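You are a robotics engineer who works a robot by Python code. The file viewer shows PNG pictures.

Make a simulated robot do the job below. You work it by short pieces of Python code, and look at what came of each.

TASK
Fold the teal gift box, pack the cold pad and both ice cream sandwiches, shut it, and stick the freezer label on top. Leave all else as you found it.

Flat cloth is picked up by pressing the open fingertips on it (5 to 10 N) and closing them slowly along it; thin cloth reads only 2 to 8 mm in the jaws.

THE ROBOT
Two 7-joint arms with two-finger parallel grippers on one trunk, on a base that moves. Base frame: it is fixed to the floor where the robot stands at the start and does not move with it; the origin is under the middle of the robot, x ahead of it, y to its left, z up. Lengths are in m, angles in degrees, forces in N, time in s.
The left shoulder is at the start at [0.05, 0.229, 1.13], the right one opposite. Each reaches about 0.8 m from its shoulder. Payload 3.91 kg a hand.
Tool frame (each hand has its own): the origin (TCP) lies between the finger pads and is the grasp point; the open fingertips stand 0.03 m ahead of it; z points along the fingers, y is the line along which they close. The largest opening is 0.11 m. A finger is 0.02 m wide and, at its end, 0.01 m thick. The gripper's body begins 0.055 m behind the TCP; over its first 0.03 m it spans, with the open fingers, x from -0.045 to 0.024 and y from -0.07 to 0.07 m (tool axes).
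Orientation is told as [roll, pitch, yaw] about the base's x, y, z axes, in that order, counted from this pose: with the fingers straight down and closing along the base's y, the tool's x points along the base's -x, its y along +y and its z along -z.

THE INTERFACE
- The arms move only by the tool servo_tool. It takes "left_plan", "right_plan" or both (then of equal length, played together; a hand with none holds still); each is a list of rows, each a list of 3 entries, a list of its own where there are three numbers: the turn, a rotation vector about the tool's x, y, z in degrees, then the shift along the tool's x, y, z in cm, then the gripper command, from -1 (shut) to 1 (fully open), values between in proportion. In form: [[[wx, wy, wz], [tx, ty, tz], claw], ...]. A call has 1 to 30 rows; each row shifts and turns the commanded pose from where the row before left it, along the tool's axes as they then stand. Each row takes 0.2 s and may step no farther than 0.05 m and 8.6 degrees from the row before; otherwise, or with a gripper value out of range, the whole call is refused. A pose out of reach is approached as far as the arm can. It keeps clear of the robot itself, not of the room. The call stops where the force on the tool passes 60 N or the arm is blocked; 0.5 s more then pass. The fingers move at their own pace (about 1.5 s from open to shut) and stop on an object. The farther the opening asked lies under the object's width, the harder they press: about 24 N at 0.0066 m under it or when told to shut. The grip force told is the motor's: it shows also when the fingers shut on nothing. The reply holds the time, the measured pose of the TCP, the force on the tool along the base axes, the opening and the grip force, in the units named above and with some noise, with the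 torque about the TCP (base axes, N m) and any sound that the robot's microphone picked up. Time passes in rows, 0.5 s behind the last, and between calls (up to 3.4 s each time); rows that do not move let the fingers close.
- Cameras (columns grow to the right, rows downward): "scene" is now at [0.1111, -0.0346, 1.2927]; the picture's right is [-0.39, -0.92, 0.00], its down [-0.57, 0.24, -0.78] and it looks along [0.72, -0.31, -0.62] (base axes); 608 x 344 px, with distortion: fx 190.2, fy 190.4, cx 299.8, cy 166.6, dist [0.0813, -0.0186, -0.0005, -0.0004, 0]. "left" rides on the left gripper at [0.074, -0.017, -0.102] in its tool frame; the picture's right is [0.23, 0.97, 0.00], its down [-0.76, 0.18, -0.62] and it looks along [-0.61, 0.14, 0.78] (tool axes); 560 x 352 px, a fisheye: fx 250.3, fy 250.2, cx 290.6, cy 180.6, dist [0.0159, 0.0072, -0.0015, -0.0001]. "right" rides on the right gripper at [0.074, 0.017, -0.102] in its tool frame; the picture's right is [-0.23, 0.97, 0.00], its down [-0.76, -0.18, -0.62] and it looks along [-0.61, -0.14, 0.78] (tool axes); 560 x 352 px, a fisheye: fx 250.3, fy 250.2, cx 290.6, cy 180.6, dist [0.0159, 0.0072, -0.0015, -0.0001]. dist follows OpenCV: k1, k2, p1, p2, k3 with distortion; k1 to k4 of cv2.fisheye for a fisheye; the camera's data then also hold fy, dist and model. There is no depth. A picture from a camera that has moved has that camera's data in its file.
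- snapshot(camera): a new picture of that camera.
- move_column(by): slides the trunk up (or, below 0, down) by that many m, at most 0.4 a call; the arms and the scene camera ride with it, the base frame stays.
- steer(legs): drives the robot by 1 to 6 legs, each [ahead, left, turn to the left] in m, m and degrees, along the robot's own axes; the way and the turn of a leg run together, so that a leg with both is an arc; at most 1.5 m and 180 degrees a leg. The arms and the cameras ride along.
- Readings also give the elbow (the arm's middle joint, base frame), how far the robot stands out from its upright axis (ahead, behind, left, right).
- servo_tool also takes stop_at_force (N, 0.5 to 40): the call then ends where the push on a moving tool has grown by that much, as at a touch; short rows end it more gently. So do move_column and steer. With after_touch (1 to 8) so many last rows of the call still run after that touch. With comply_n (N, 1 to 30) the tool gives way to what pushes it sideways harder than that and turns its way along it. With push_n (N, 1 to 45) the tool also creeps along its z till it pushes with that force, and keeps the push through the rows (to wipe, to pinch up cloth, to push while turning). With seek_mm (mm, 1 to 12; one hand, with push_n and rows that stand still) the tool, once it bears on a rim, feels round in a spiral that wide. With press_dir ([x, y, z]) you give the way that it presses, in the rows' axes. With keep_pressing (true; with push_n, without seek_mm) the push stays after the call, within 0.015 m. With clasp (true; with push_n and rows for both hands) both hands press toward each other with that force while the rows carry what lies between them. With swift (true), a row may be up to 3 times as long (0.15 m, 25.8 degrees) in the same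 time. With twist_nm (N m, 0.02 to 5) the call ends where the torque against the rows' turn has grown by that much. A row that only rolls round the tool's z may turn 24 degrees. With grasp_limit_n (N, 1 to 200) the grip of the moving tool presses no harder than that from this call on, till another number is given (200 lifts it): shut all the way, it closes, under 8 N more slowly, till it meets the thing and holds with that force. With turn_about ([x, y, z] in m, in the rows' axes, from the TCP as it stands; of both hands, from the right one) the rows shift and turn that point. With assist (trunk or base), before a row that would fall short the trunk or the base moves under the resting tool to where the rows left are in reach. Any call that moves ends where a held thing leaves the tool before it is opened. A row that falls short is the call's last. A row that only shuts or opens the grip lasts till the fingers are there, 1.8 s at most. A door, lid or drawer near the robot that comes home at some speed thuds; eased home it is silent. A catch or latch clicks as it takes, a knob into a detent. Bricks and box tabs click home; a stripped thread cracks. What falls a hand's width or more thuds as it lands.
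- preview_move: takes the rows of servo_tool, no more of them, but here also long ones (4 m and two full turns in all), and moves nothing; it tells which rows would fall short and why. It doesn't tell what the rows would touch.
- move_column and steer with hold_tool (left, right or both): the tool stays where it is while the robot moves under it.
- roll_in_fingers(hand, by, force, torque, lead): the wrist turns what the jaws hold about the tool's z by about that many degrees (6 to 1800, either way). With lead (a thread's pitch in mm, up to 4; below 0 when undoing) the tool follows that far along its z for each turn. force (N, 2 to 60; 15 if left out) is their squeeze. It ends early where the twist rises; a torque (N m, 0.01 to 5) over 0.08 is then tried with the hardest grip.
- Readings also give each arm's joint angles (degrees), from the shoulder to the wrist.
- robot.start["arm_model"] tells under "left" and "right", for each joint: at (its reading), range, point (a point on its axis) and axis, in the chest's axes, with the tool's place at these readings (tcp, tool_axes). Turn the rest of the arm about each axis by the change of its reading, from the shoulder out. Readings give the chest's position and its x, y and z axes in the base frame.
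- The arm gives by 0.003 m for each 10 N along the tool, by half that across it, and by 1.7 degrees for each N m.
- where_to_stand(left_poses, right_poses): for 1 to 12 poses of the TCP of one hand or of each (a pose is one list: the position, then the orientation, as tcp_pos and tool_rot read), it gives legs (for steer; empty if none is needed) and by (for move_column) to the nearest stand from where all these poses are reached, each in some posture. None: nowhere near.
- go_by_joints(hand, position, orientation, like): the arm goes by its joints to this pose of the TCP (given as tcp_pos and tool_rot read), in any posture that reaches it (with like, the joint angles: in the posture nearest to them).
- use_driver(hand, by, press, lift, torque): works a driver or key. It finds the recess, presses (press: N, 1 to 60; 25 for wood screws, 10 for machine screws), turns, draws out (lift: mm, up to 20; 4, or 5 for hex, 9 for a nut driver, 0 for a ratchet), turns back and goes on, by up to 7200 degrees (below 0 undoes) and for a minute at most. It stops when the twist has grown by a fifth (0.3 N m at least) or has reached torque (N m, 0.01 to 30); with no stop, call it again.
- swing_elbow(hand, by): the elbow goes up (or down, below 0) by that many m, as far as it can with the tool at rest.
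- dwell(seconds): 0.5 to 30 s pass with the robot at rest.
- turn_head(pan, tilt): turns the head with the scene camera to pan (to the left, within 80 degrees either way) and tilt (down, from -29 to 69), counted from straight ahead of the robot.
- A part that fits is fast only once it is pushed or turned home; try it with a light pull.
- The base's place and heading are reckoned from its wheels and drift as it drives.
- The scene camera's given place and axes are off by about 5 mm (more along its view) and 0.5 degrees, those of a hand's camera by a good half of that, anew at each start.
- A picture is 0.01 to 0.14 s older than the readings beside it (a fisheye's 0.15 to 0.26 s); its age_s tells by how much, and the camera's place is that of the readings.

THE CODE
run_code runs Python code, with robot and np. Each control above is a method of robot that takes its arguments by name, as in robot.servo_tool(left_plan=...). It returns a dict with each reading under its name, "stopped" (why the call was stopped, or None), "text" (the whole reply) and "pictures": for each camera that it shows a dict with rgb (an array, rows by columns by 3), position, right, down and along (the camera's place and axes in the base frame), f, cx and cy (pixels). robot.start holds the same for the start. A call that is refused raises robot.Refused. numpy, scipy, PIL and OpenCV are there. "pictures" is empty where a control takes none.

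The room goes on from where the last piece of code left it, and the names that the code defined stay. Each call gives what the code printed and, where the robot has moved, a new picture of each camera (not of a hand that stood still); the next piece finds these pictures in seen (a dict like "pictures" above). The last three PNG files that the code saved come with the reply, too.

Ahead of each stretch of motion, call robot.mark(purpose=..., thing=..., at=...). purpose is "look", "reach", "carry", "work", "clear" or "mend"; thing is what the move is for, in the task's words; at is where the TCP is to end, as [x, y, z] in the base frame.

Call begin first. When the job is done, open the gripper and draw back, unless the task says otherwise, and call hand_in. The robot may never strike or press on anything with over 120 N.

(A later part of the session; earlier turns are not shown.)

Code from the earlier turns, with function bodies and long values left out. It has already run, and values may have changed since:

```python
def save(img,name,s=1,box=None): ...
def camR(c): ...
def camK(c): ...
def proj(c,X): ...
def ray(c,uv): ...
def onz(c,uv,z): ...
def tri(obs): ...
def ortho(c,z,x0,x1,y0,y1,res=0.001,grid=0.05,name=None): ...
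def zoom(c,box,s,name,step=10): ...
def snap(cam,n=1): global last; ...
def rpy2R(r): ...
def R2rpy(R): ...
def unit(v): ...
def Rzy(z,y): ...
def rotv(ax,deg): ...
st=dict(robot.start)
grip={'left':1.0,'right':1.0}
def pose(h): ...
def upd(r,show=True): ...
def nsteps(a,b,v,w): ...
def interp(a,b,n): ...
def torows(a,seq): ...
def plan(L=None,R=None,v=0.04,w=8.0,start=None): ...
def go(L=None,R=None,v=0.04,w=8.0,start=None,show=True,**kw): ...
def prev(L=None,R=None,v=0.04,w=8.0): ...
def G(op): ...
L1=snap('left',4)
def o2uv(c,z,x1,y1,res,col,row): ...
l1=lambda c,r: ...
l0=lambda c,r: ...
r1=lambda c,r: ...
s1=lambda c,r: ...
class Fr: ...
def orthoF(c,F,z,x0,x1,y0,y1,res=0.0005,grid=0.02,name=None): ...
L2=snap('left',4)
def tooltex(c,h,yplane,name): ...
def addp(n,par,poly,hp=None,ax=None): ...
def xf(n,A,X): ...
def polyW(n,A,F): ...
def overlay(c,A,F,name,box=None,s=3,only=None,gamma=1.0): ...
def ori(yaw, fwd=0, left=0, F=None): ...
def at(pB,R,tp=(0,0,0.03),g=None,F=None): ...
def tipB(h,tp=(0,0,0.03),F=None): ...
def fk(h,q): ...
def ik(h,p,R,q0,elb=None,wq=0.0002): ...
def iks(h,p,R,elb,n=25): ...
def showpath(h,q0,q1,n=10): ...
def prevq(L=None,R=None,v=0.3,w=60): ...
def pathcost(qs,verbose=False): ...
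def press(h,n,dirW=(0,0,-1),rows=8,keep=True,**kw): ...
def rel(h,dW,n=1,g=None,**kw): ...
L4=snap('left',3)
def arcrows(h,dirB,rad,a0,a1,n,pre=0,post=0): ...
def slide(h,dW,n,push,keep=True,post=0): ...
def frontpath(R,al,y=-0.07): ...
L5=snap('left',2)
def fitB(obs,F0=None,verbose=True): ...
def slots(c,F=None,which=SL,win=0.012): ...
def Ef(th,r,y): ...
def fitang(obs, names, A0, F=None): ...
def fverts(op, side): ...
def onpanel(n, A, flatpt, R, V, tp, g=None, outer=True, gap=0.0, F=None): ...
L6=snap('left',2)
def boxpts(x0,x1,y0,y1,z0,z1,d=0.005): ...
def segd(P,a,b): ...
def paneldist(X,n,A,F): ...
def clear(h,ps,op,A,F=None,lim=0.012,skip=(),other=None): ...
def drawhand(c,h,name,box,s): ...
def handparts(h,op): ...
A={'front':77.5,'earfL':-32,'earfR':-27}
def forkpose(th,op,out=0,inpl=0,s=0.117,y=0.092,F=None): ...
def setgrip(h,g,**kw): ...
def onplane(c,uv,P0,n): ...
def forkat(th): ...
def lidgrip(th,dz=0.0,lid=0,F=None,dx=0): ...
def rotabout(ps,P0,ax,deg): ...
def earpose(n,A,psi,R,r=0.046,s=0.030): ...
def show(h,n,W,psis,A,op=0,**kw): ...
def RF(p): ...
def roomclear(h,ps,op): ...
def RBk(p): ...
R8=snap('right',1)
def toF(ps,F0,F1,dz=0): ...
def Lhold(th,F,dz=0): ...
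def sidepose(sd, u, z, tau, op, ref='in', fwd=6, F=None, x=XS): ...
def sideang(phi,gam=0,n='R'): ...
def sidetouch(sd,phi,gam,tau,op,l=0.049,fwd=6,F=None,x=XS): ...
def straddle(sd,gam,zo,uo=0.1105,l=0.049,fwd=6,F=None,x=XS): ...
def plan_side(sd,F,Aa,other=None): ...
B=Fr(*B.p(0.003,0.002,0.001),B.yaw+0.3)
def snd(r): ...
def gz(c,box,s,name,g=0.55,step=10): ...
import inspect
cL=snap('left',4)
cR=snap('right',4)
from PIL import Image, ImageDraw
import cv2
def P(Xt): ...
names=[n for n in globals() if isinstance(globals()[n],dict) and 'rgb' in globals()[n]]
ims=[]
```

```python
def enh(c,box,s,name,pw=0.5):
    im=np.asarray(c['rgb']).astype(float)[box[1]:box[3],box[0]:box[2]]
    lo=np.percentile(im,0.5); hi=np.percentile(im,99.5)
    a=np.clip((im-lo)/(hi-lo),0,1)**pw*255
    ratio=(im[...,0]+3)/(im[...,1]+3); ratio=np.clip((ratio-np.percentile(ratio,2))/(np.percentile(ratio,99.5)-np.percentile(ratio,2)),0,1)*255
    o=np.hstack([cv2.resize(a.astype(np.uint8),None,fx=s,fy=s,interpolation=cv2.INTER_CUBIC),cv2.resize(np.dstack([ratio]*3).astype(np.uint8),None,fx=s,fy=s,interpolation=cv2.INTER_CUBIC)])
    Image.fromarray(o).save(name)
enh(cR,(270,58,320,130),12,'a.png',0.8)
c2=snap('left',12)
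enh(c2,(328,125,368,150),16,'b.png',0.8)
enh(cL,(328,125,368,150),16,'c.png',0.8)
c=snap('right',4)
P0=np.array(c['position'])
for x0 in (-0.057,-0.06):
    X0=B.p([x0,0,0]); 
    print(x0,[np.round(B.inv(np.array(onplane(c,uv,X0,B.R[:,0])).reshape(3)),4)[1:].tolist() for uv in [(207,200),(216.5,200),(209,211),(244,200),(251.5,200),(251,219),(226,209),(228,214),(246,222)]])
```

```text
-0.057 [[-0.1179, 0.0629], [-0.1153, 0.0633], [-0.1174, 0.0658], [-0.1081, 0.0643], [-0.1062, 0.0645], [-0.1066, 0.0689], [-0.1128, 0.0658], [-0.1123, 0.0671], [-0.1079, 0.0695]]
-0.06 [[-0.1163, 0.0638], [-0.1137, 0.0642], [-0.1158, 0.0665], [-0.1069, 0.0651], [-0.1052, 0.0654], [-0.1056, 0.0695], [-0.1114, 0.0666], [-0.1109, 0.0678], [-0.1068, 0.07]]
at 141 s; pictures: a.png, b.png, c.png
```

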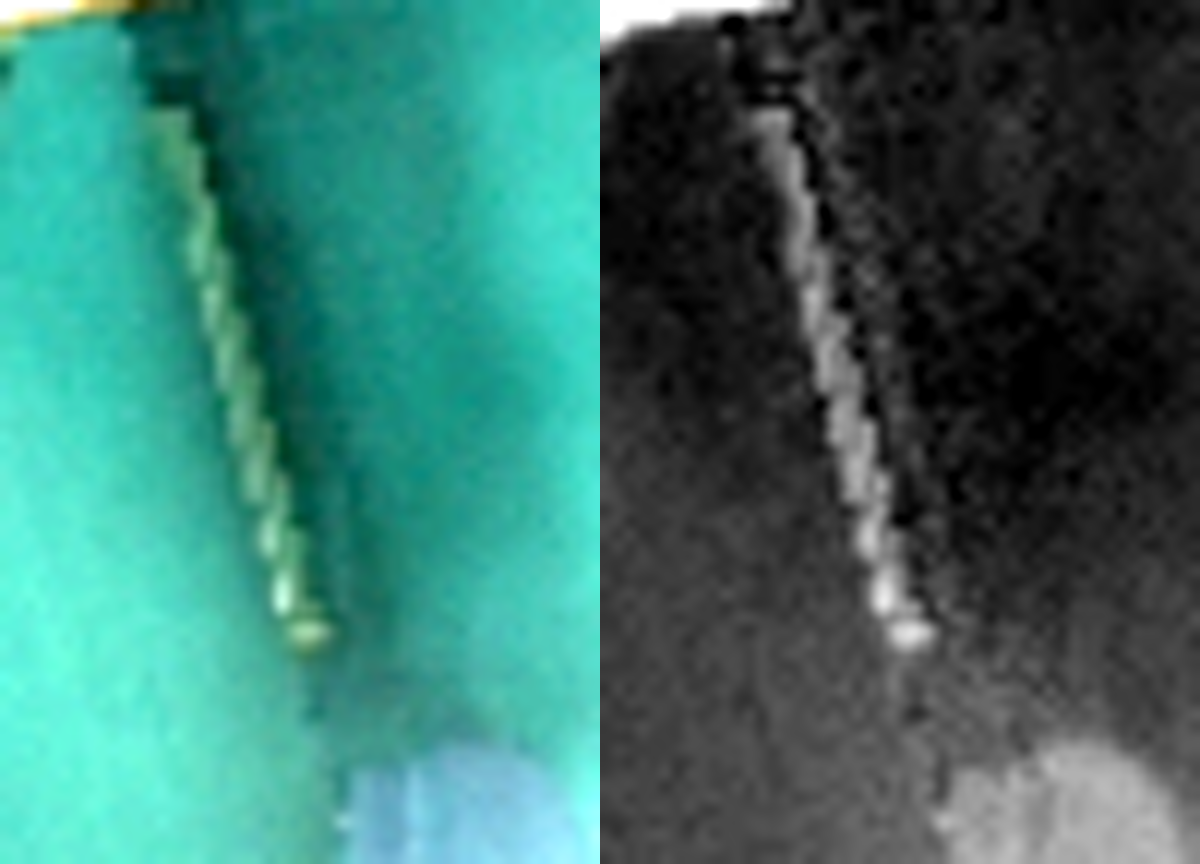

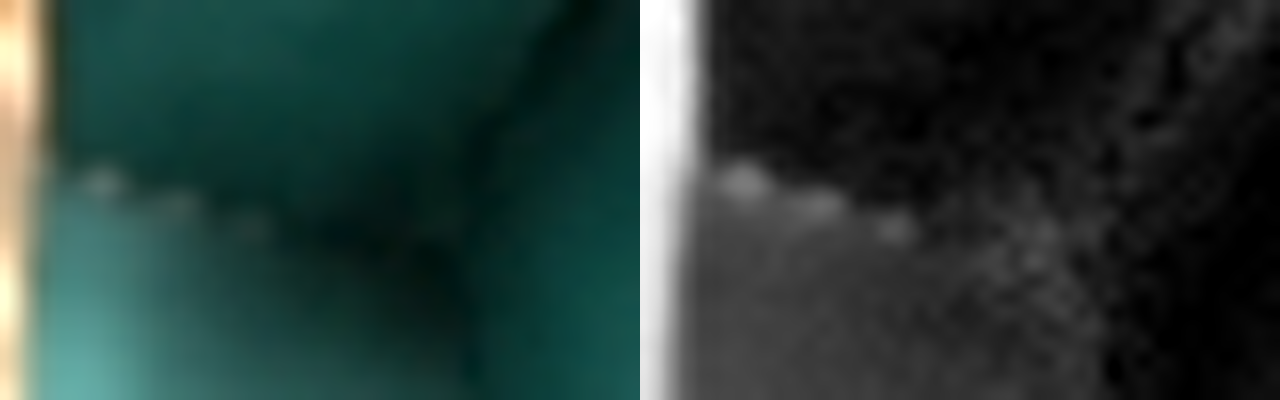

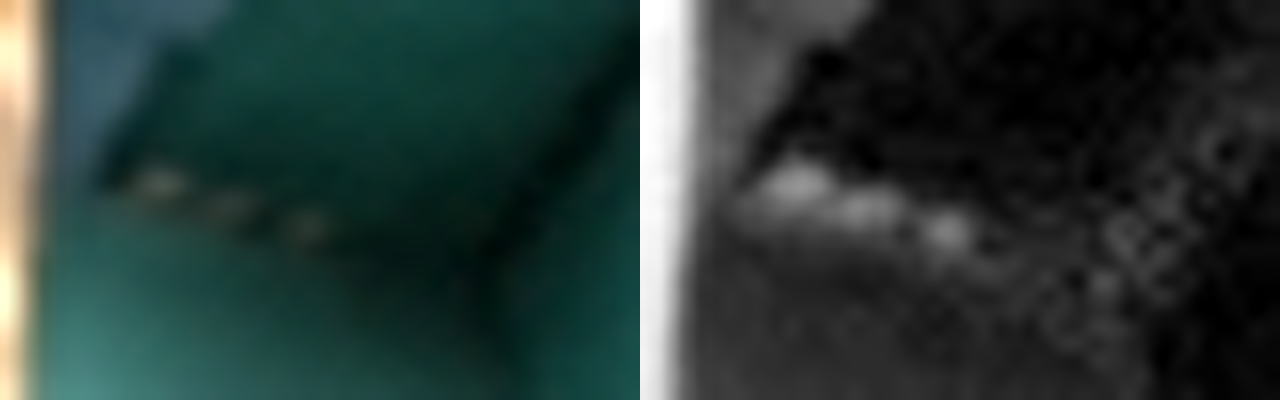

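```python
grip['right']=-1.0
r=press('right',30,rows=8,keep=True,grasp_limit_n=16)
print([ (k,r[k]) for k in r if 'sound' in k.lower() or 'hear' in k.lower() or 'mic' in k.lower()])
print(tipB('right'))
c=snap('right',3); gz(c,(180,150,330,260),6,'a.png',g=0.5)
c2=snap('left',10); enh(c2,(328,125,368,150),16,'b.png',0.8)
```

```text
t 142.8 stopped: None
  left [0.6596, 0.1544, 0.9831] [12.5, 80.6, 99.7] F [1.8, 0.1, 6.7] T [-0.27, -0.1, 0.17] op 0.0025 23.8
  right [0.5845, -0.0641, 0.8979] [-1.0, -33.3, -2.2] F [0.6, -6.0, 28.6] T [0.36, 1.17, 0.21] op 0.0144 13.7
   {"right joints allow a turn about the tool's z of": [280.0, -130.0]}
[]
[ 0.0241 -0.1068  0.0098]
at 143 s; pictures: scene, a.png, b.png
```

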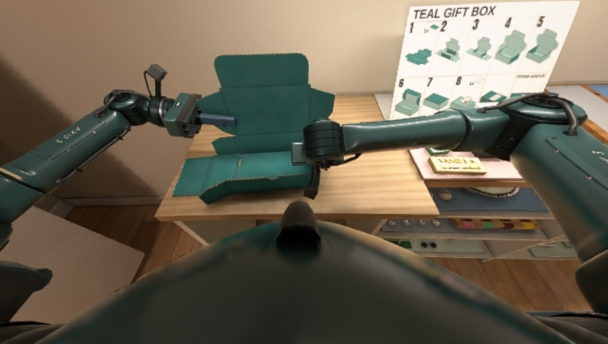

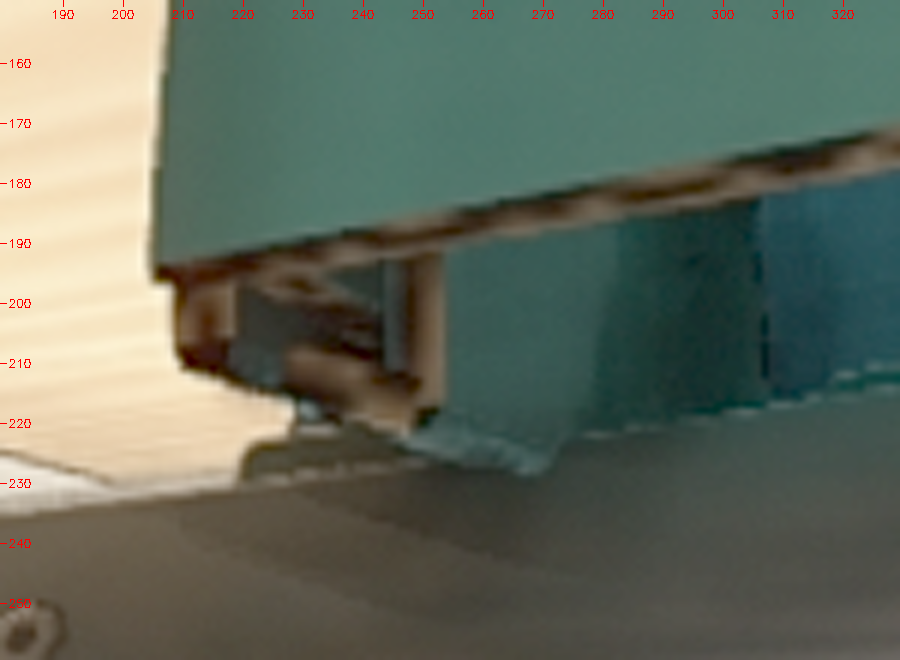

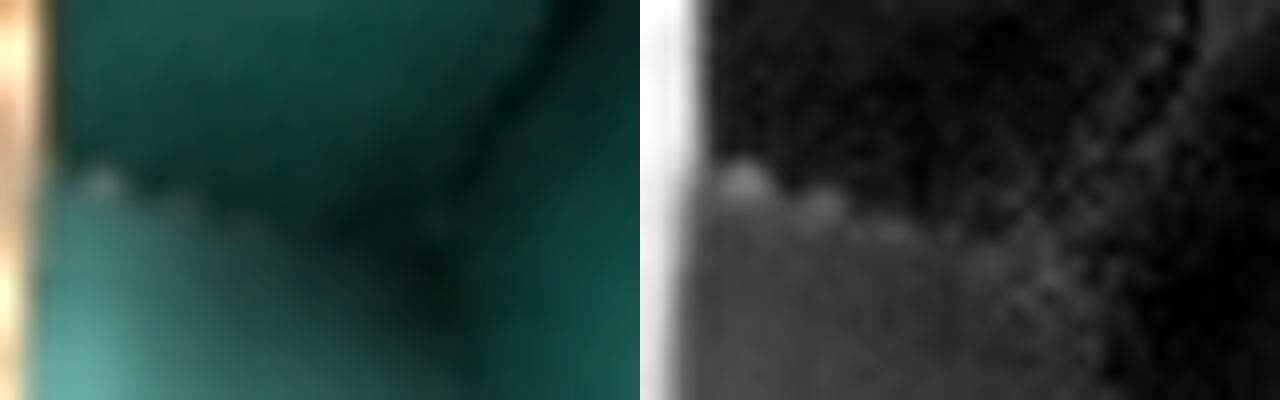

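```python
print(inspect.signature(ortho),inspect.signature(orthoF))
def strip(c,O,ex,ey,ur,vr,res,name,gam=1.0):
    us=np.arange(ur[0],ur[1],res); vs=np.arange(vr[0],vr[1],res)
    U,V=np.meshgrid(us,vs)
    X=O+U.reshape(-1,1)*ex+V.reshape(-1,1)*ey
    uv=np.array(proj(c,X)).reshape(len(vs),len(us),2).astype(np.float32)
    im=cv2.remap(np.asarray(c['rgb']).astype(np.float32),uv[...,0],uv[...,1],cv2.INTER_CUBIC)
    return us,vs,im
def ruler(im,us,step=0.01):
    im=np.clip(im,0,255).astype(np.uint8).copy()
    for u in np.arange(np.ceil(us[0]/step)*step,us[-1],step):
        i=int(round((u-us[0])/(us[1]-us[0]))); cv2.line(im,(i,0),(i,12),(255,0,0),1); cv2.putText(im,str(int(round(u*1000))),(i-8,24),0,0.35,(255,0,0),1)
    return im
out=[]
for c,s1,s2,sg in ((L5,(384.5,100.5),(343,196),1),(R8,(193.5,18),(232,110),-1)):
    a=np.array(onz(c,s1,0.862)).reshape(3); b=np.array(onz(c,s2,0.862)).reshape(3)
    ey=unit(b-a); ex=sg*np.cross([0,0,1],ey); print(a,b,np.linalg.norm(b-a))
    us,vs,im=strip(c,b,ex,ey,(-0.01,0.165),(-0.04,0.04),0.00015,'')
    g=im.mean(2); 
    out.append(ruler(np.clip((im-40)*1.6,0,255),us))
    prof=g[(vs>-0.03)&(vs<0.02)].mean(0)
    from scipy.ndimage import gaussian_filter1d as gf
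    from scipy.signal import find_peaks
    d=gf(prof,25)-gf(prof,2); pk,_=find_peaks(d,height=0.8); print([(round(us[i]*1000,1),round(d[i],1)) for i in pk])
Image.fromarray(np.vstack(out)).save('a.png')
```

```text
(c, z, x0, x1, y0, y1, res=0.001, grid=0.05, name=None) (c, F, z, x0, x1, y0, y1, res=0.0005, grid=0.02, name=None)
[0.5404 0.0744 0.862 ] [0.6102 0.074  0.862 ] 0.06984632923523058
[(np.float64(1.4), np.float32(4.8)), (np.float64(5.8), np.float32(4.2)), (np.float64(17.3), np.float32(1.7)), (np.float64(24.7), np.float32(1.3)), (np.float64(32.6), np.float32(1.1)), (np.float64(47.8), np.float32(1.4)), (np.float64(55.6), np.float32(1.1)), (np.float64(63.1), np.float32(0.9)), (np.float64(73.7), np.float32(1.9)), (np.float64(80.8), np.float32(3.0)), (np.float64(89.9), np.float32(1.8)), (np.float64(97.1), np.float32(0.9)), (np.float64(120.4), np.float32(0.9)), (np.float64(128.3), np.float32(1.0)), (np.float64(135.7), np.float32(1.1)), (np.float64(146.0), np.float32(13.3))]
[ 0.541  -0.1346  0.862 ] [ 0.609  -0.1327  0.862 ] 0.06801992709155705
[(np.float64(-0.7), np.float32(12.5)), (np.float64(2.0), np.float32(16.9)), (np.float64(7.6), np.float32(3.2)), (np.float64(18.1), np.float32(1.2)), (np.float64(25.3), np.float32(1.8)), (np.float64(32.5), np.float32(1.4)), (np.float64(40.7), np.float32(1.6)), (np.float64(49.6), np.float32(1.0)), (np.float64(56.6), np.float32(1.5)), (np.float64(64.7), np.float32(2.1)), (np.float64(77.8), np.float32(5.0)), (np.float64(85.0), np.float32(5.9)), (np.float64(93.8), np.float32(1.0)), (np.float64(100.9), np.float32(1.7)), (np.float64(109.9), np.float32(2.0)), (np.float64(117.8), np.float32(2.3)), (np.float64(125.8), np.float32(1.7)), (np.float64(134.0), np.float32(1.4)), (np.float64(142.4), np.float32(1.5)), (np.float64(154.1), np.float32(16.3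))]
at 143 s; pictures: a.png
```

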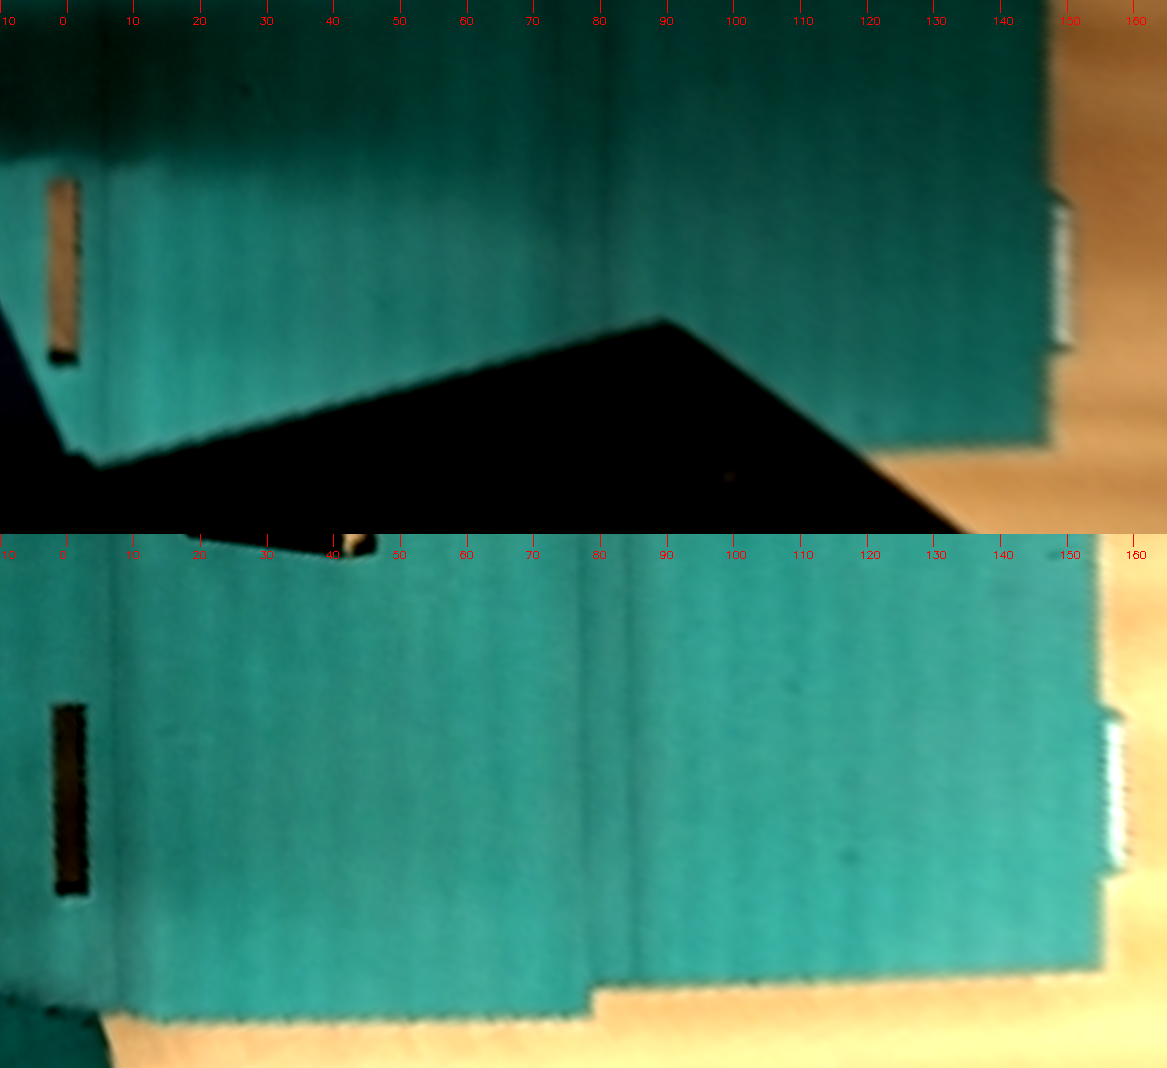

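```python
gz(c2,(320,100,450,250),7,'a.png',g=0.6)
for cc,pts_b,pts_t in ((c2,[(355,145),(362,170),(370.5,199)],[(386,127),(393,141),(414,195)]),):
    print([np.round(B.inv(np.array(onz(cc,uv,0.862)).reshape(3)),4) for uv in pts_b])
    print([np.round(B.inv(np.array(onz(cc,uv,0.862+0.0655)).reshape(3)),4) for uv in pts_t])
cs=snap('scene',6); gz(cs,(165,130,335,215),7,'b.png',g=0.7)
```

```text
[array([-0.054 , -0.0966, -0.001 ]), array([-0.0561, -0.0423, -0.001 ]), array([-0.0597,  0.0088, -0.001 ])]
[array([-0.0646, -0.0631,  0.0645]), array([-0.0666, -0.0342,  0.0645]), array([-0.0677,  0.052 ,  0.0645])]
at 143 s; pictures: a.png, b.png
```

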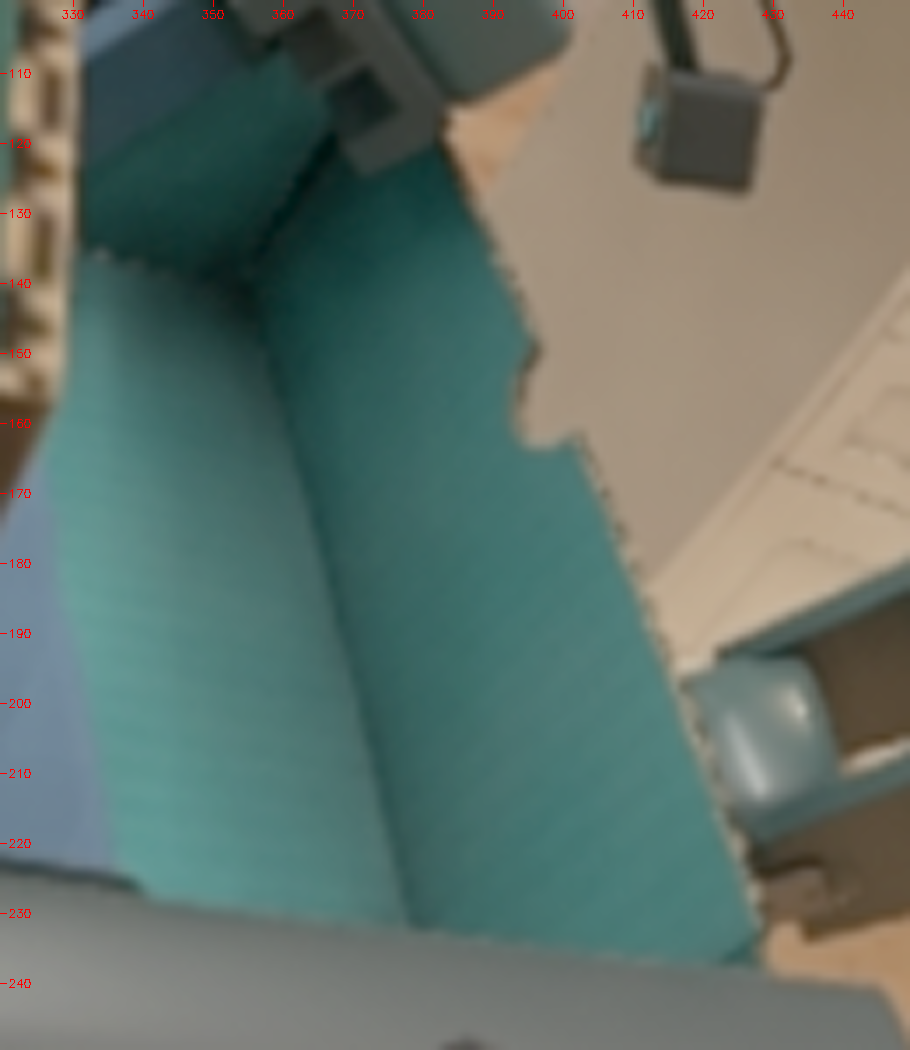

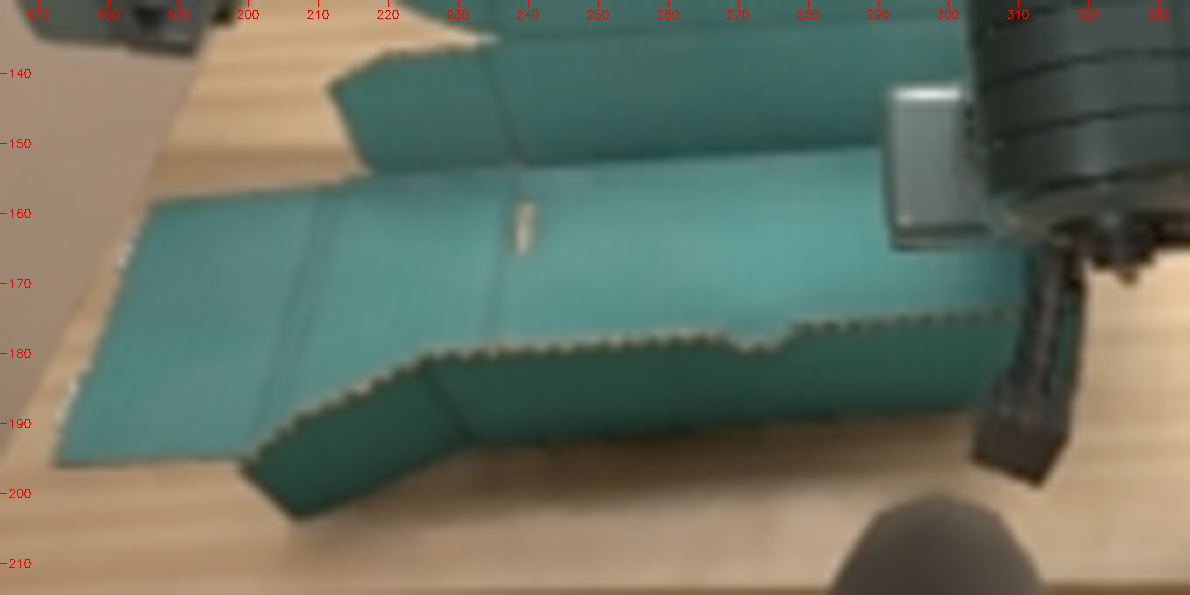

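```python
from scipy.optimize import least_squares
def camat(h,p,R,like):
    c=dict(like); p0,R0=pose(h)
    M=R@R0.T
    c['position']=p+M@(np.array(like['position'])-p0)
    for k in ('right','down','along'): c[k]=M@np.array(like[k])
    return c
c=snap('right',3)
cA=camat('right',np.array([0.5862,-0.0635,0.9113]),rpy2R([-1.9,-34.5,-1.7]),c)
cB=camat('right',np.array([0.5846,-0.064,0.8981]),rpy2R([-1.7,-33.5,-1.7]),c)
for nm,a,b in (('wall corner',(208.5,132),(202.7,195)),('outer top',(213,154),(208.5,211)),('rim inner',(246,170),(249,221))):
    X=tri([(cA,a),(cB,b)]); X=X[0] if isinstance(X,tuple) else X
    print(nm,np.round(X,4),np.round(B.inv(X),4))
print([np.round(B.inv(np.array(onz(cs,uv,0.862+0.0655)).reshape(3)),4) for uv in [(226,180.3),(250,178.6),(290,175.7),(308,174.5)]])
print([np.round(B.inv(np.array(onz(cs,uv,0.862)).reshape(3)),4) for uv in [(239.5,162),(240,153.2),(288,150.5),(232,193),(300,188.3)]])
def fitlines(obs,F0,A0,free=()):
    # obs: (cam, uv, panel, P0 flat xyz, P1 flat xyz or None)
    def res(x):
        F=Fr(np.array([x[0],x[1],F0.o[2]]),x[2]); Aa=dict(A0)
        for i,n in enumerate(free): Aa[n]=x[3+i]
        out=[]
        for cc,uv,pn,P0,P1 in obs:
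            o=np.array(cc['position']); d=np.array(ray(cc,uv)).reshape(3)
            a=F.p(np.array(xf(pn,Aa,np.array([P0],float))).reshape(3))
            if P1 is None:
                e=(a-o)-d*np.dot(a-o,d); out+=list(e*1000)
            else:
                b=F.p(np.array(xf(pn,Aa,np.array([P1],float))).reshape(3)); n=unit(np.cross(b-a,d)); out.append(np.dot(a-o,n)*1000)
        return np.array(out)
    s=least_squares(res,[F0.o[0],F0.o[1],F0.yaw]+[A0[n] for n in free],x_scale=[.001,.001,.3]+[1]*len(free))
    return Fr(np.array([s.x[0],s.x[1],F0.o[2]]),s.x[2]),dict(zip(free,np.round(s.x[3:],1))),np.round(s.fun,1)
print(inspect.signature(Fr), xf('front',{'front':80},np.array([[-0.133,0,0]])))
```

```text
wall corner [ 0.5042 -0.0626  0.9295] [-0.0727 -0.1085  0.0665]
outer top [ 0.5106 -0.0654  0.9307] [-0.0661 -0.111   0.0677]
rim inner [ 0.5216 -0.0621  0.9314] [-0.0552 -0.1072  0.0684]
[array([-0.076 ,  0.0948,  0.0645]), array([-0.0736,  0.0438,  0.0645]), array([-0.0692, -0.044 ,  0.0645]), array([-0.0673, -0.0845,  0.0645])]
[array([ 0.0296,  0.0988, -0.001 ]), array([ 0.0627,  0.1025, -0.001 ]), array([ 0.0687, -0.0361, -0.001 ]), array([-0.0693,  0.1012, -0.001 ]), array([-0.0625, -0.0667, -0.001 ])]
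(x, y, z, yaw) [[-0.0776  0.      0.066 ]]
at 143 s; pictures: none, as the robot has not moved
```

```python
def fitlines(obs,F0,A0,free=()):
    def res(x):
        F=Fr(x[0],x[1],F0.o[2],x[2]); Aa=dict(A0)
        for i,n in enumerate(free): Aa[n]=x[3+i]
        out=[]
        for cc,uv,pn,P0,P1 in obs:
            o=np.array(cc['position']); d=np.array(ray(cc,uv)).reshape(3)
            a=F.p(np.array(xf(pn,Aa,np.array([P0],float))).reshape(3))
            if P1 is None:
                e=(a-o)-d*np.dot(a-o,d); out+=list(e*1000)
            else:
                b=F.p(np.array(xf(pn,Aa,np.array([P1],float))).reshape(3)); n=unit(np.cross(b-a,d)); out.append(np.dot(a-o,n)*1000)
        return np.array(out)
    s=least_squares(res,[F0.o[0],F0.o[1],F0.yaw]+[A0[n] for n in free],x_scale=[.001,.001,.3]+[1]*len(free))
    return Fr(s.x[0],s.x[1],F0.o[2],s.x[2]),dict(zip(free,np.round(s.x[3:],1))),np.round(s.fun,1)
ft=((-0.133,-0.1,-0.001),(-0.133,0.1,-0.001))
obs=[(cs,(239.5,162),'base',(0.0352,0.1005,-0.001),None)]
obs+=[(cs,uv,'front',*ft) for uv in [(226,180.3),(250,178.6),(290,175.7),(308,174.5)]]
obs+=[(c2,uv,'front',*ft) for uv in [(386,127),(393,141),(414,195)]]
obs+=[(cs,uv,'base',(0.0645,-0.1,-0.001),(0.0645,0.1,-0.001)) for uv in [(240,153.2),(288,150.5)]]
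obs+=[(cs,uv,'base',(-0.067,-0.1,-0.003),(-0.067,0.1,-0.003)) for uv in [(232,193),(300,188.3)]]
obs+=[(c2,uv,'base',(-0.0645,-0.1,-0.001),(-0.0645,0.1,-0.001)) for uv in [(355,145),(362,170),(370.5,199)]]
F,an,rs=fitlines(obs,B,dict(A,front=83),('front',)); print(F.o,F.yaw,an,rs)
p,R=pose('right')
print(F.inv(p+R@[0,0,0.03]),F.inv(p+R@[0.024,0,-0.055]), F.inv(np.array([0.5042,-0.0626,0.9295])))
print(st['right_joint angles'],[j['range'] for j in robot.start['arm_model']['right']['joints']] if 'joints' in robot.start['arm_model']['right'] else robot.start['arm_model']['right'].keys())
```

```text
[0.5856 0.0397 0.863 ] 0.8068112794438586 {'front': np.float64(83.5)} [ 2.3  0.   2.  -1.  -1.4 -2.  -2.4  3.   2.8  5.4 -0.  -1.5  0.8 -1.8  0.7  1.5  1.1]
[ 0.0138 -0.1051  0.0098] [-0.0527 -0.1001  0.0677] [-0.0829 -0.1011  0.0665]
[77.6, 24.6, -92.9, 118.7, -137.0, 90.8, -87.2] dict_keys(['at', 'range', 'point', 'axis', 'slides', 'tcp', 'tool_axes'])
at 143 s; pictures: none, as the robot has not moved
```

```python
c=snap('right',10)
gz(c,(200,180,280,240),14,'a.png',g=0.45,step=5)
o=np.array(c['position'])
for yaw in (-2.5,0.5):
    for el in (0,4,8):
        d=np.array([np.cos(np.radians(yaw)),np.sin(np.radians(yaw)),np.tan(np.radians(el))])
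        print(yaw,el,np.round(proj(c,o+10*d),1))
gz(c,(190,0,270,215),5,'b.png',g=0.5)
p,R=pose('right')
d=np.array(ray(c,(268,228))).reshape(3)
ot=R.T@(o-p); dt=R.T@d; t=(0.024-ot[0])/dt[0]; Ct=ot+t*dt; C=p+R@Ct; print(Ct,B.inv(C))
for yaw in (-2.5,-1,0.5):
    ex=np.array([np.cos(np.radians(yaw)),np.sin(np.radians(yaw)),0]); d2=np.array(ray(c,(249.5,221.5))).reshape(3)
    s,*_=np.linalg.lstsq(np.c_[ex,-d2],o-C,rcond=None); print(yaw,s,B.inv(C+s[0]*ex))
```

```text
-2.5 0 [[340. 256.]]
-2.5 4 [[342.3 273.5]]
-2.5 8 [[344.5 291.1]]
0.5 0 [[353.2 253.9]]
0.5 4 [[355.6 271.5]]
0.5 8 [[357.9 289.1]]
[ 0.024  -0.0014 -0.0561] [-0.0432 -0.1071  0.0686]
-2.5 [-0.0142  0.0549] [-0.0574 -0.1071  0.0686]
-1 [-0.0134  0.0558] [-0.0566 -0.1075  0.0686]
0.5 [-0.0127  0.0565] [-0.0559 -0.1078  0.0686]
at 143 s; pictures: a.png, b.png
```

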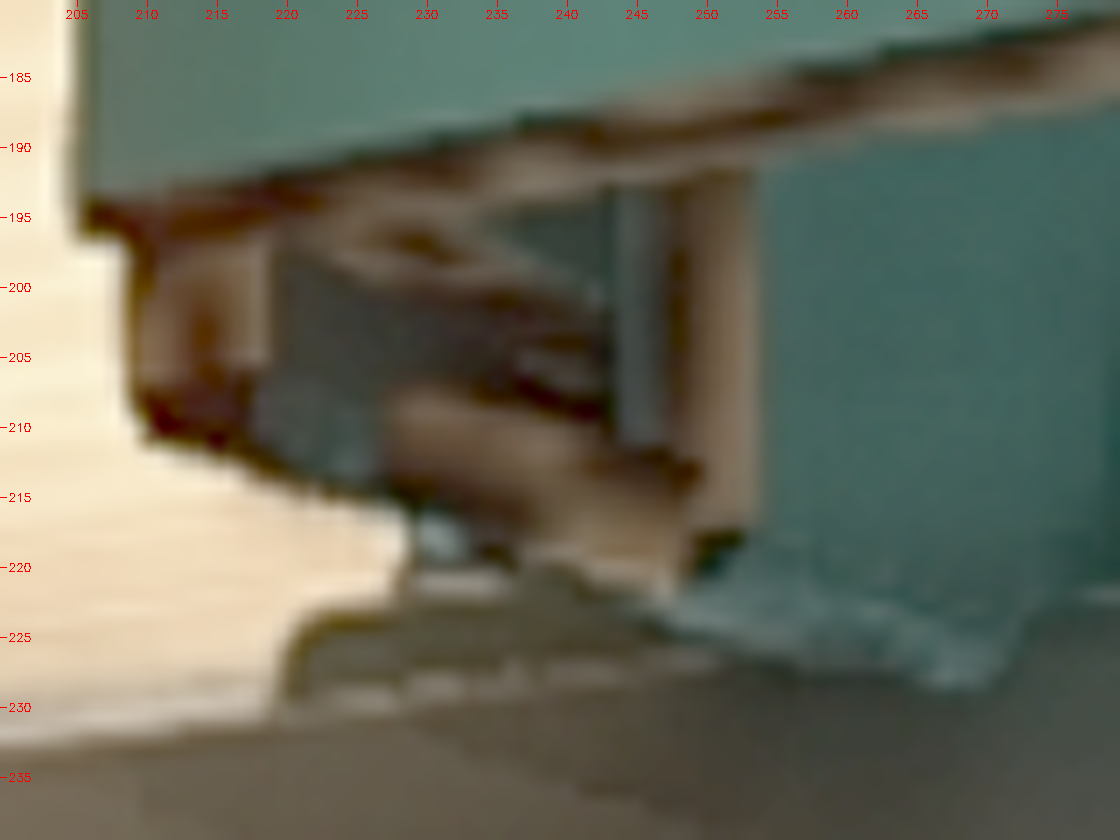

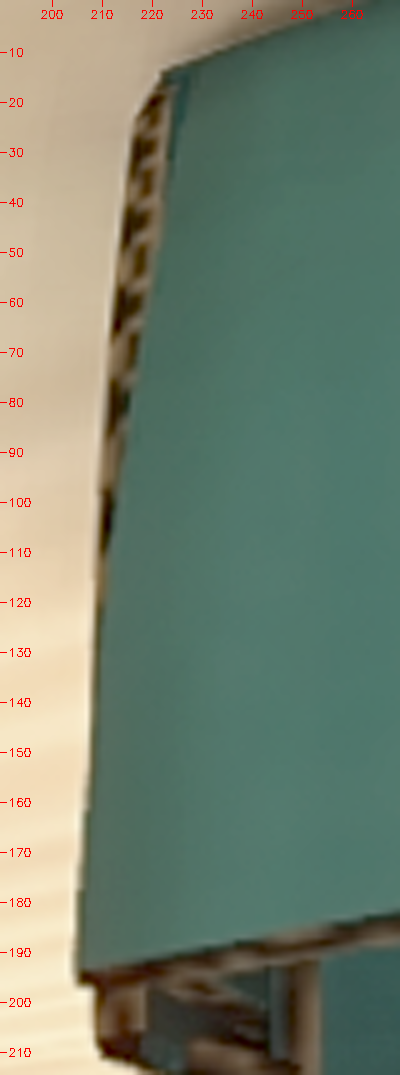

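```python
def pressrows(h,n,rowsW,about=None,keep=True,dirW=(0,0,-1),**kw):
    p,R=pose(h)
    rows=[[list(map(float,R.T@np.array(w,float))),list(map(float,R.T@np.array(t,float)*100)),float(g if g is not None else grip[h])] for w,t,g in rowsW]
    a=dict(push_n=n,press_dir=(R.T@unit(np.array(dirW,float))).tolist(),keep_pressing=keep); a.update(kw)
    if about is not None: a['turn_about']=list(about)
    r=robot.servo_tool(**{h+'_plan':rows},**a); upd(r); grip[h]=rows[-1][2]
    return r
ex=np.array([1,0,0.])
r=pressrows('right',30,[(ex*-0.9,(0,0,0),None)]*5+[((0,0,0),(0,0,0),None)]*3,about=(0.024,0,-0.056))
print([l for l in r['text'].split('\n') if 'sound' in l.lower() or 'click' in l.lower()])
print(tipB('right'))
c=snap('right',6); gz(c,(190,170,330,250),8,'a.png',g=0.45)
c2=snap('left',10); enh(c2,(328,125,368,150),16,'b.png',0.8)
```

```text
t 144.6 stopped: None
  left [0.6596, 0.1544, 0.9831] [12.6, 80.6, 99.8] F [2.3, 0.5, 6.1] T [-0.22, -0.03, 0.16] op 0.0025 23.7
  right [0.5865, -0.0638, 0.8978] [-4.6, -33.7, 1.0] F [1.1, -4.1, 30.5] T [1.14, 1.4, 0.81] op 0.0149 14.2
   {"right joints allow a turn about the tool's z of": [280.0, -120.0]}
[]
[ 0.0263 -0.1074  0.0099]
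at 145 s; pictures: scene, right, a.png, b.png
```

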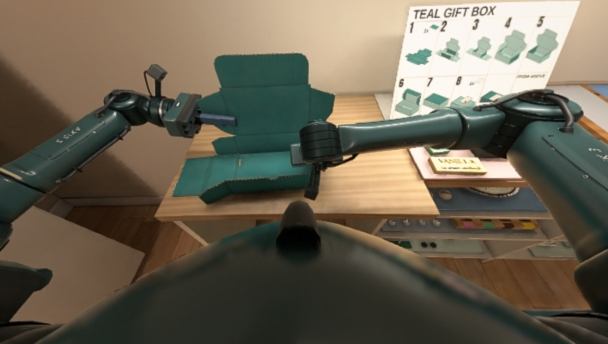

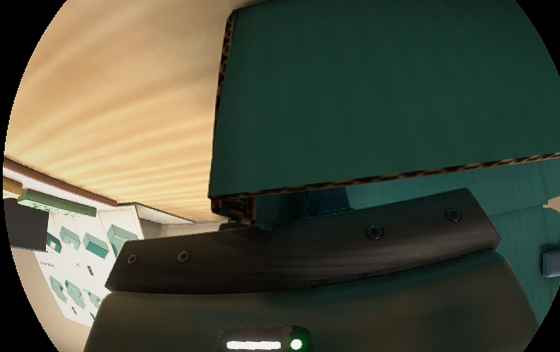

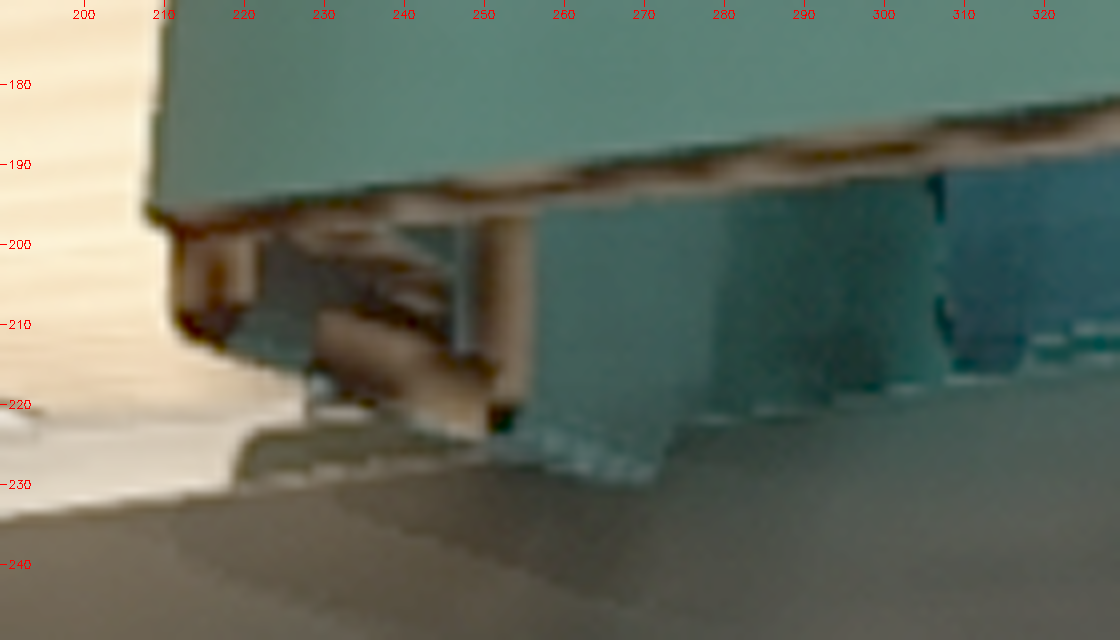

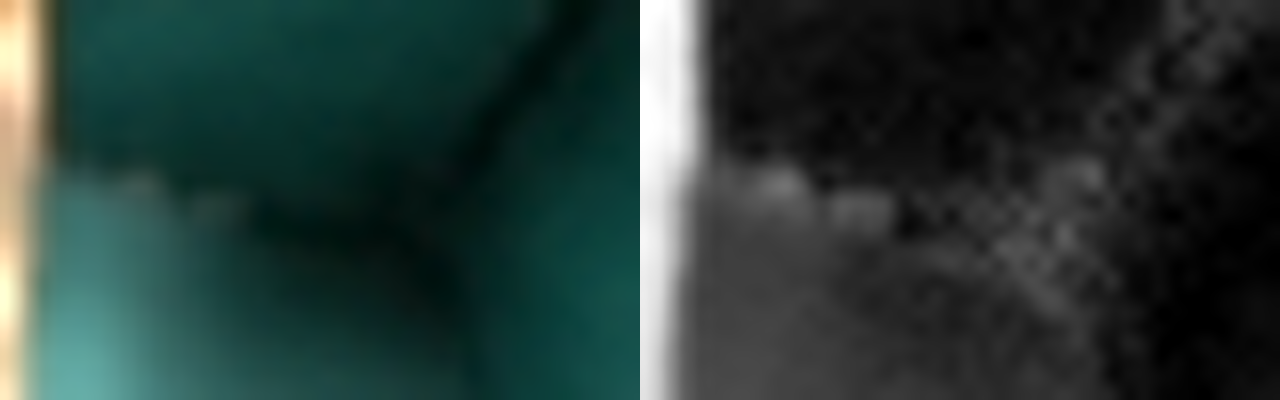

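```python
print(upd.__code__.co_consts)
g=G(0.021)
r=pressrows('right',42,[(ex*1.0,(0,0,0),g)]*3+[((0,0,0),(0,0,0),g)]*7,about=(0.024,0,-0.056))
print([l for l in r['text'].split('\n') if 'sound' in l.lower() or 'click' in l.lower()])
print(tipB('right'))
c=snap('right',6); gz(c,(190,170,330,250),8,'a.png',g=0.45)
c2=snap('left',10); enh(c2,(328,125,368,150),16,'b.png',0.8)
```

```text
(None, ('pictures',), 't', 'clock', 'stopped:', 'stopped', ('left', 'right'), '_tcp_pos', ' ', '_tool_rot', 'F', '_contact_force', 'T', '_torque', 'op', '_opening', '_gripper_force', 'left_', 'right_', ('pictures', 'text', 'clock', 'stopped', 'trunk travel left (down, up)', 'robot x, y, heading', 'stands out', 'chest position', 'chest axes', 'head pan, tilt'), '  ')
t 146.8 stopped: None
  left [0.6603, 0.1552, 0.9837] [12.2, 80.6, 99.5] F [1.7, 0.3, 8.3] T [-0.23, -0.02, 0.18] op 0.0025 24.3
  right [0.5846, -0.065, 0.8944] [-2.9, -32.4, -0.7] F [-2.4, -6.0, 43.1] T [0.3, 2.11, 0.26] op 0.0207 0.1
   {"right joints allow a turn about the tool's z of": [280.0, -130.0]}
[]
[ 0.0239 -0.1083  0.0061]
at 147 s; pictures: scene, right, a.png, b.png
```

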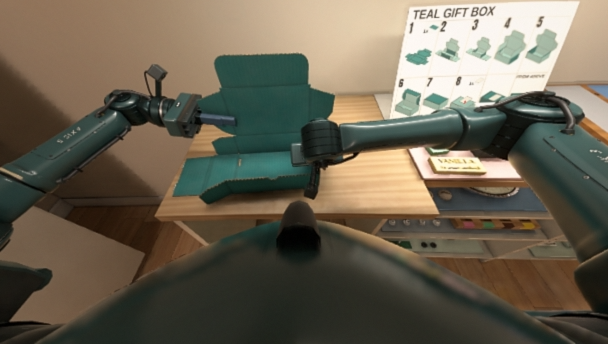

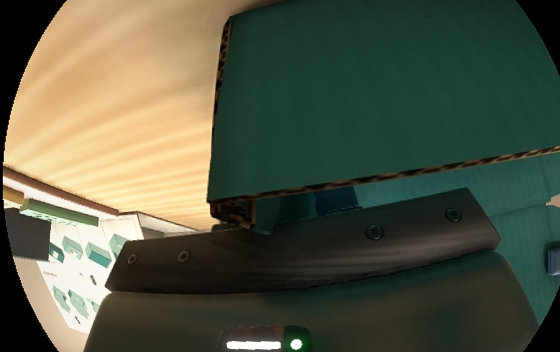

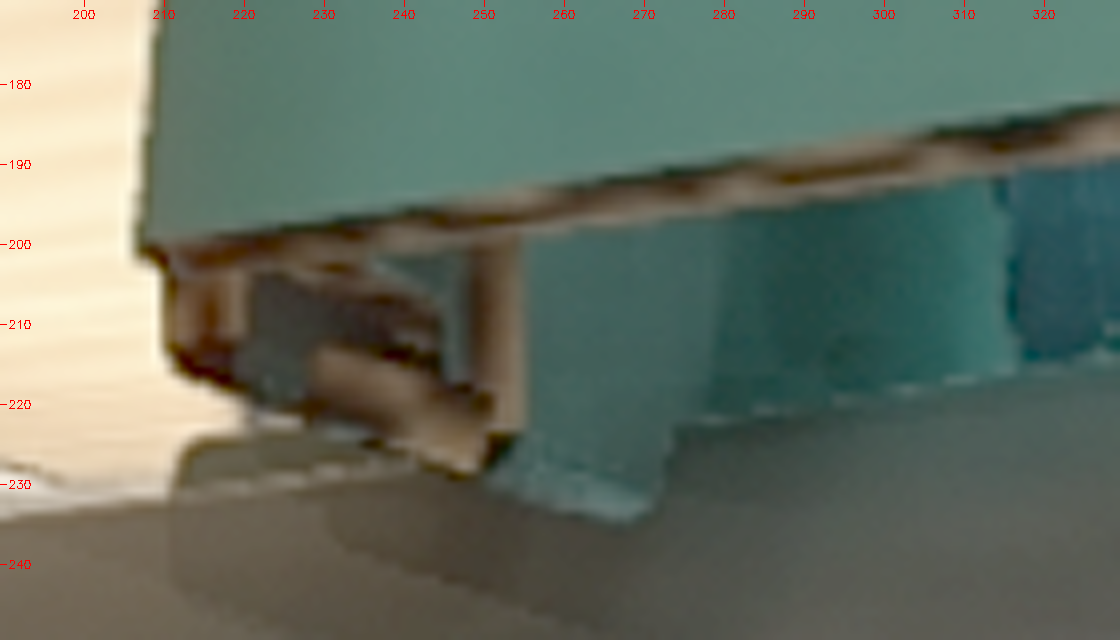

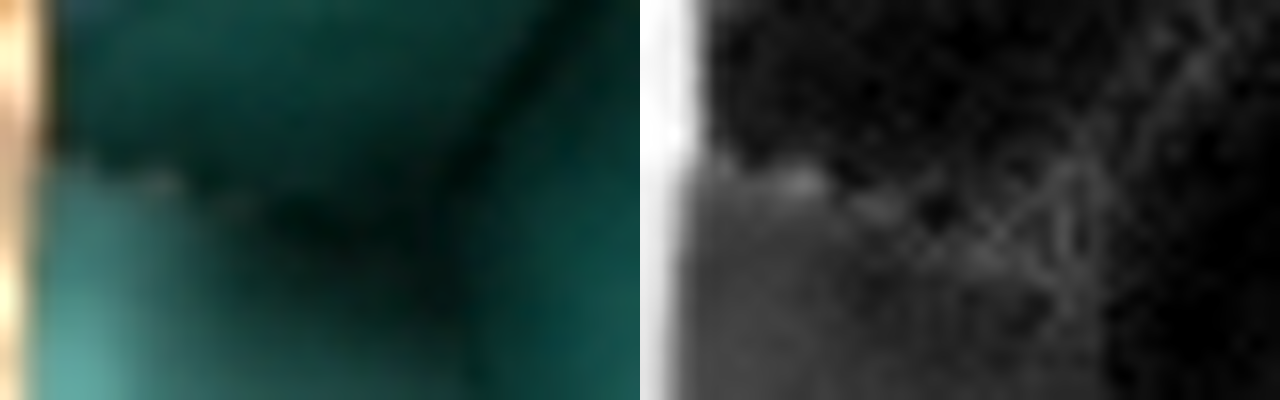

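```python
out=[]
for nm,c_,s1,s2,sg in (('L2',L2,(196,80),(227,118),1),('L1',L1,(253,163),(272,187),1),('L6',L6,(404,61),(358,167),1),('L4',L4,(361,99),(326,188),1)):
    a=np.array(onz(c_,s1,0.862)).reshape(3); b=np.array(onz(c_,s2,0.862)).reshape(3)
    ey=unit(b-a); ex_=sg*np.cross([0,0,1],ey); print(nm,a,b,np.linalg.norm(b-a), 'cam',np.round([(c_['position']-b)@ex_,(c_['position']-b)@ey,c_['position'][2]-0.862],3))
    us,vs,im=strip(c_,b,ex_,ey,(-0.01,0.165),(-0.022,0.018),0.00015,'')
    out.append(ruler(np.clip((im-30)*1.5,0,255),us,0.005))
Image.fromarray(np.vstack(out)).save('a.png')
```

```text
L2 [0.5696 0.0819 0.862 ] [0.6378 0.0744 0.862 ] 0.06866834546619736 cam [ 0.182 -0.145  0.257]
L1 [0.568  0.0829 0.862 ] [0.6381 0.077  0.862 ] 0.07033849414681564 cam [ 0.187 -0.322  0.258]
L6 [0.5409 0.0743 0.862 ] [0.6095 0.0742 0.862 ] 0.06862820000743229 cam [-0.028 -0.075  0.134]
L4 [0.5709 0.0799 0.862 ] [0.6343 0.0753 0.862 ] 0.0635435409832562 cam [-0.012 -0.098  0.133]
at 147 s; pictures: a.png
```

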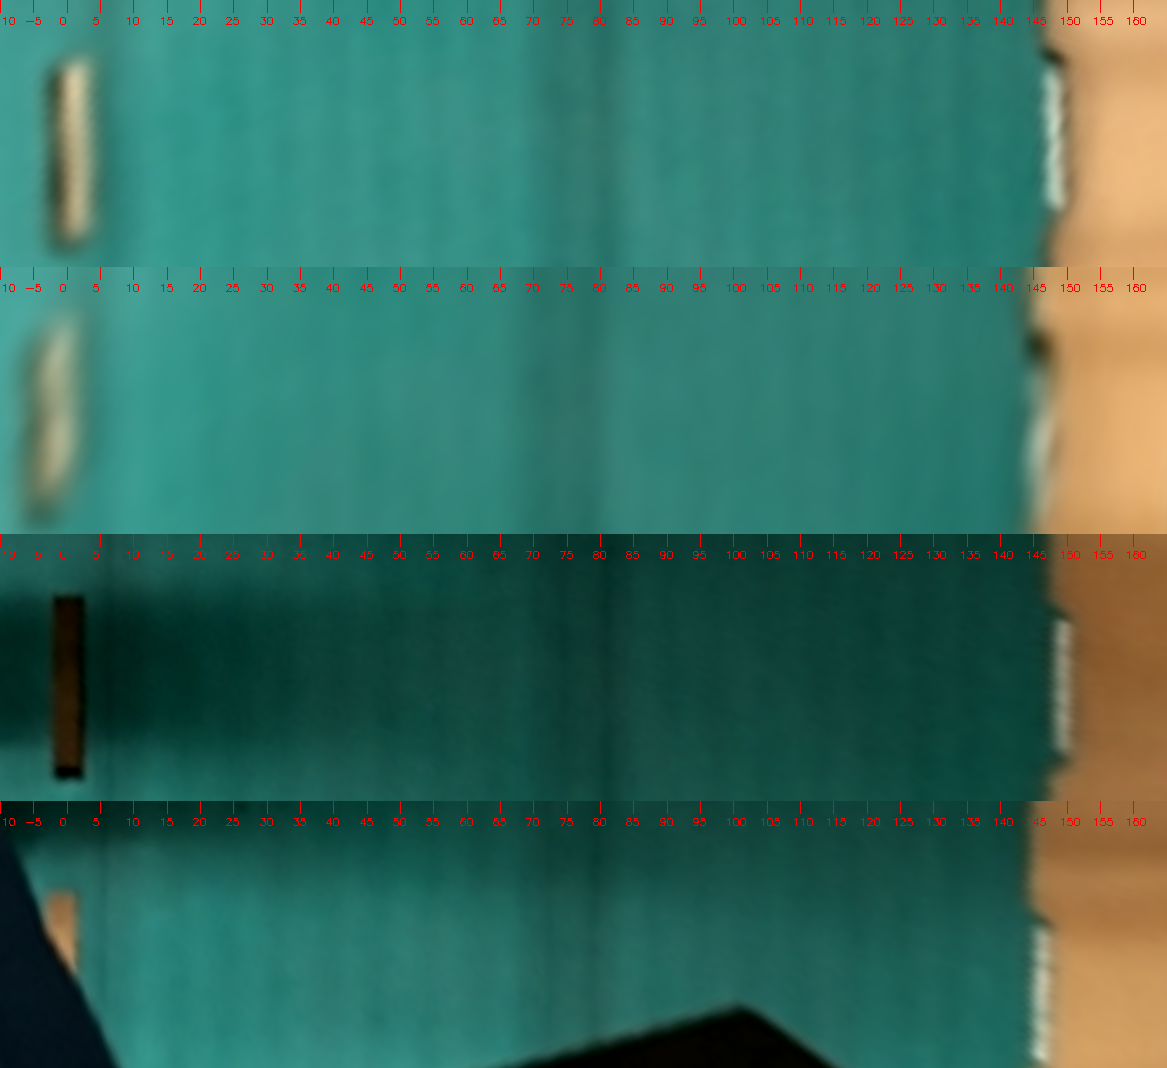

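```python
def heard(r): return [l for l in r['text'].split('\n') if any(w in l.lower() for w in ('sound','click','heard','thud','micro'))]
_upd0=upd
def upd(r,show=True):
    out=_upd0(r,show)
    hh=heard(r)
    if hh: print('SOUND:',hh)
    return out
p,R=pose('right'); tx=R[:,0]
g=G(0.0165)
r=pressrows('right',11,[((0,0,0),(0,0,0),G(0.021))]*5+[(tx*0.9,(0,0,0),g)]*5+[((0,0,0),(0,0,0),g)]*2,about=(0.024,0,-0.056))
print(tipB('right'))
c=snap('right',6); gz(c,(190,170,330,250),8,'a.png',g=0.45)
c2=snap('left',10); enh(c2,(328,125,368,150),16,'b.png',0.8)
```

```text
t 149.7 stopped: None
  left [0.6616, 0.1545, 0.9829] [13.3, 80.6, 100.7] F [-0.1, -0.1, 7.3] T [-0.17, -0.02, 0.17] op 0.0025 24.0
  right [0.5848, -0.0667, 0.8998] [-7.6, -34.1, -0.6] F [-0.4, 3.4, 10.7] T [0.33, 0.47, 0.28] op 0.0183 4.7
   {"right joints allow a turn about the tool's z of": [280.0, -120.0]}
[ 0.0249 -0.1124  0.0122]
at 150 s; pictures: scene, right, a.png, b.png
```

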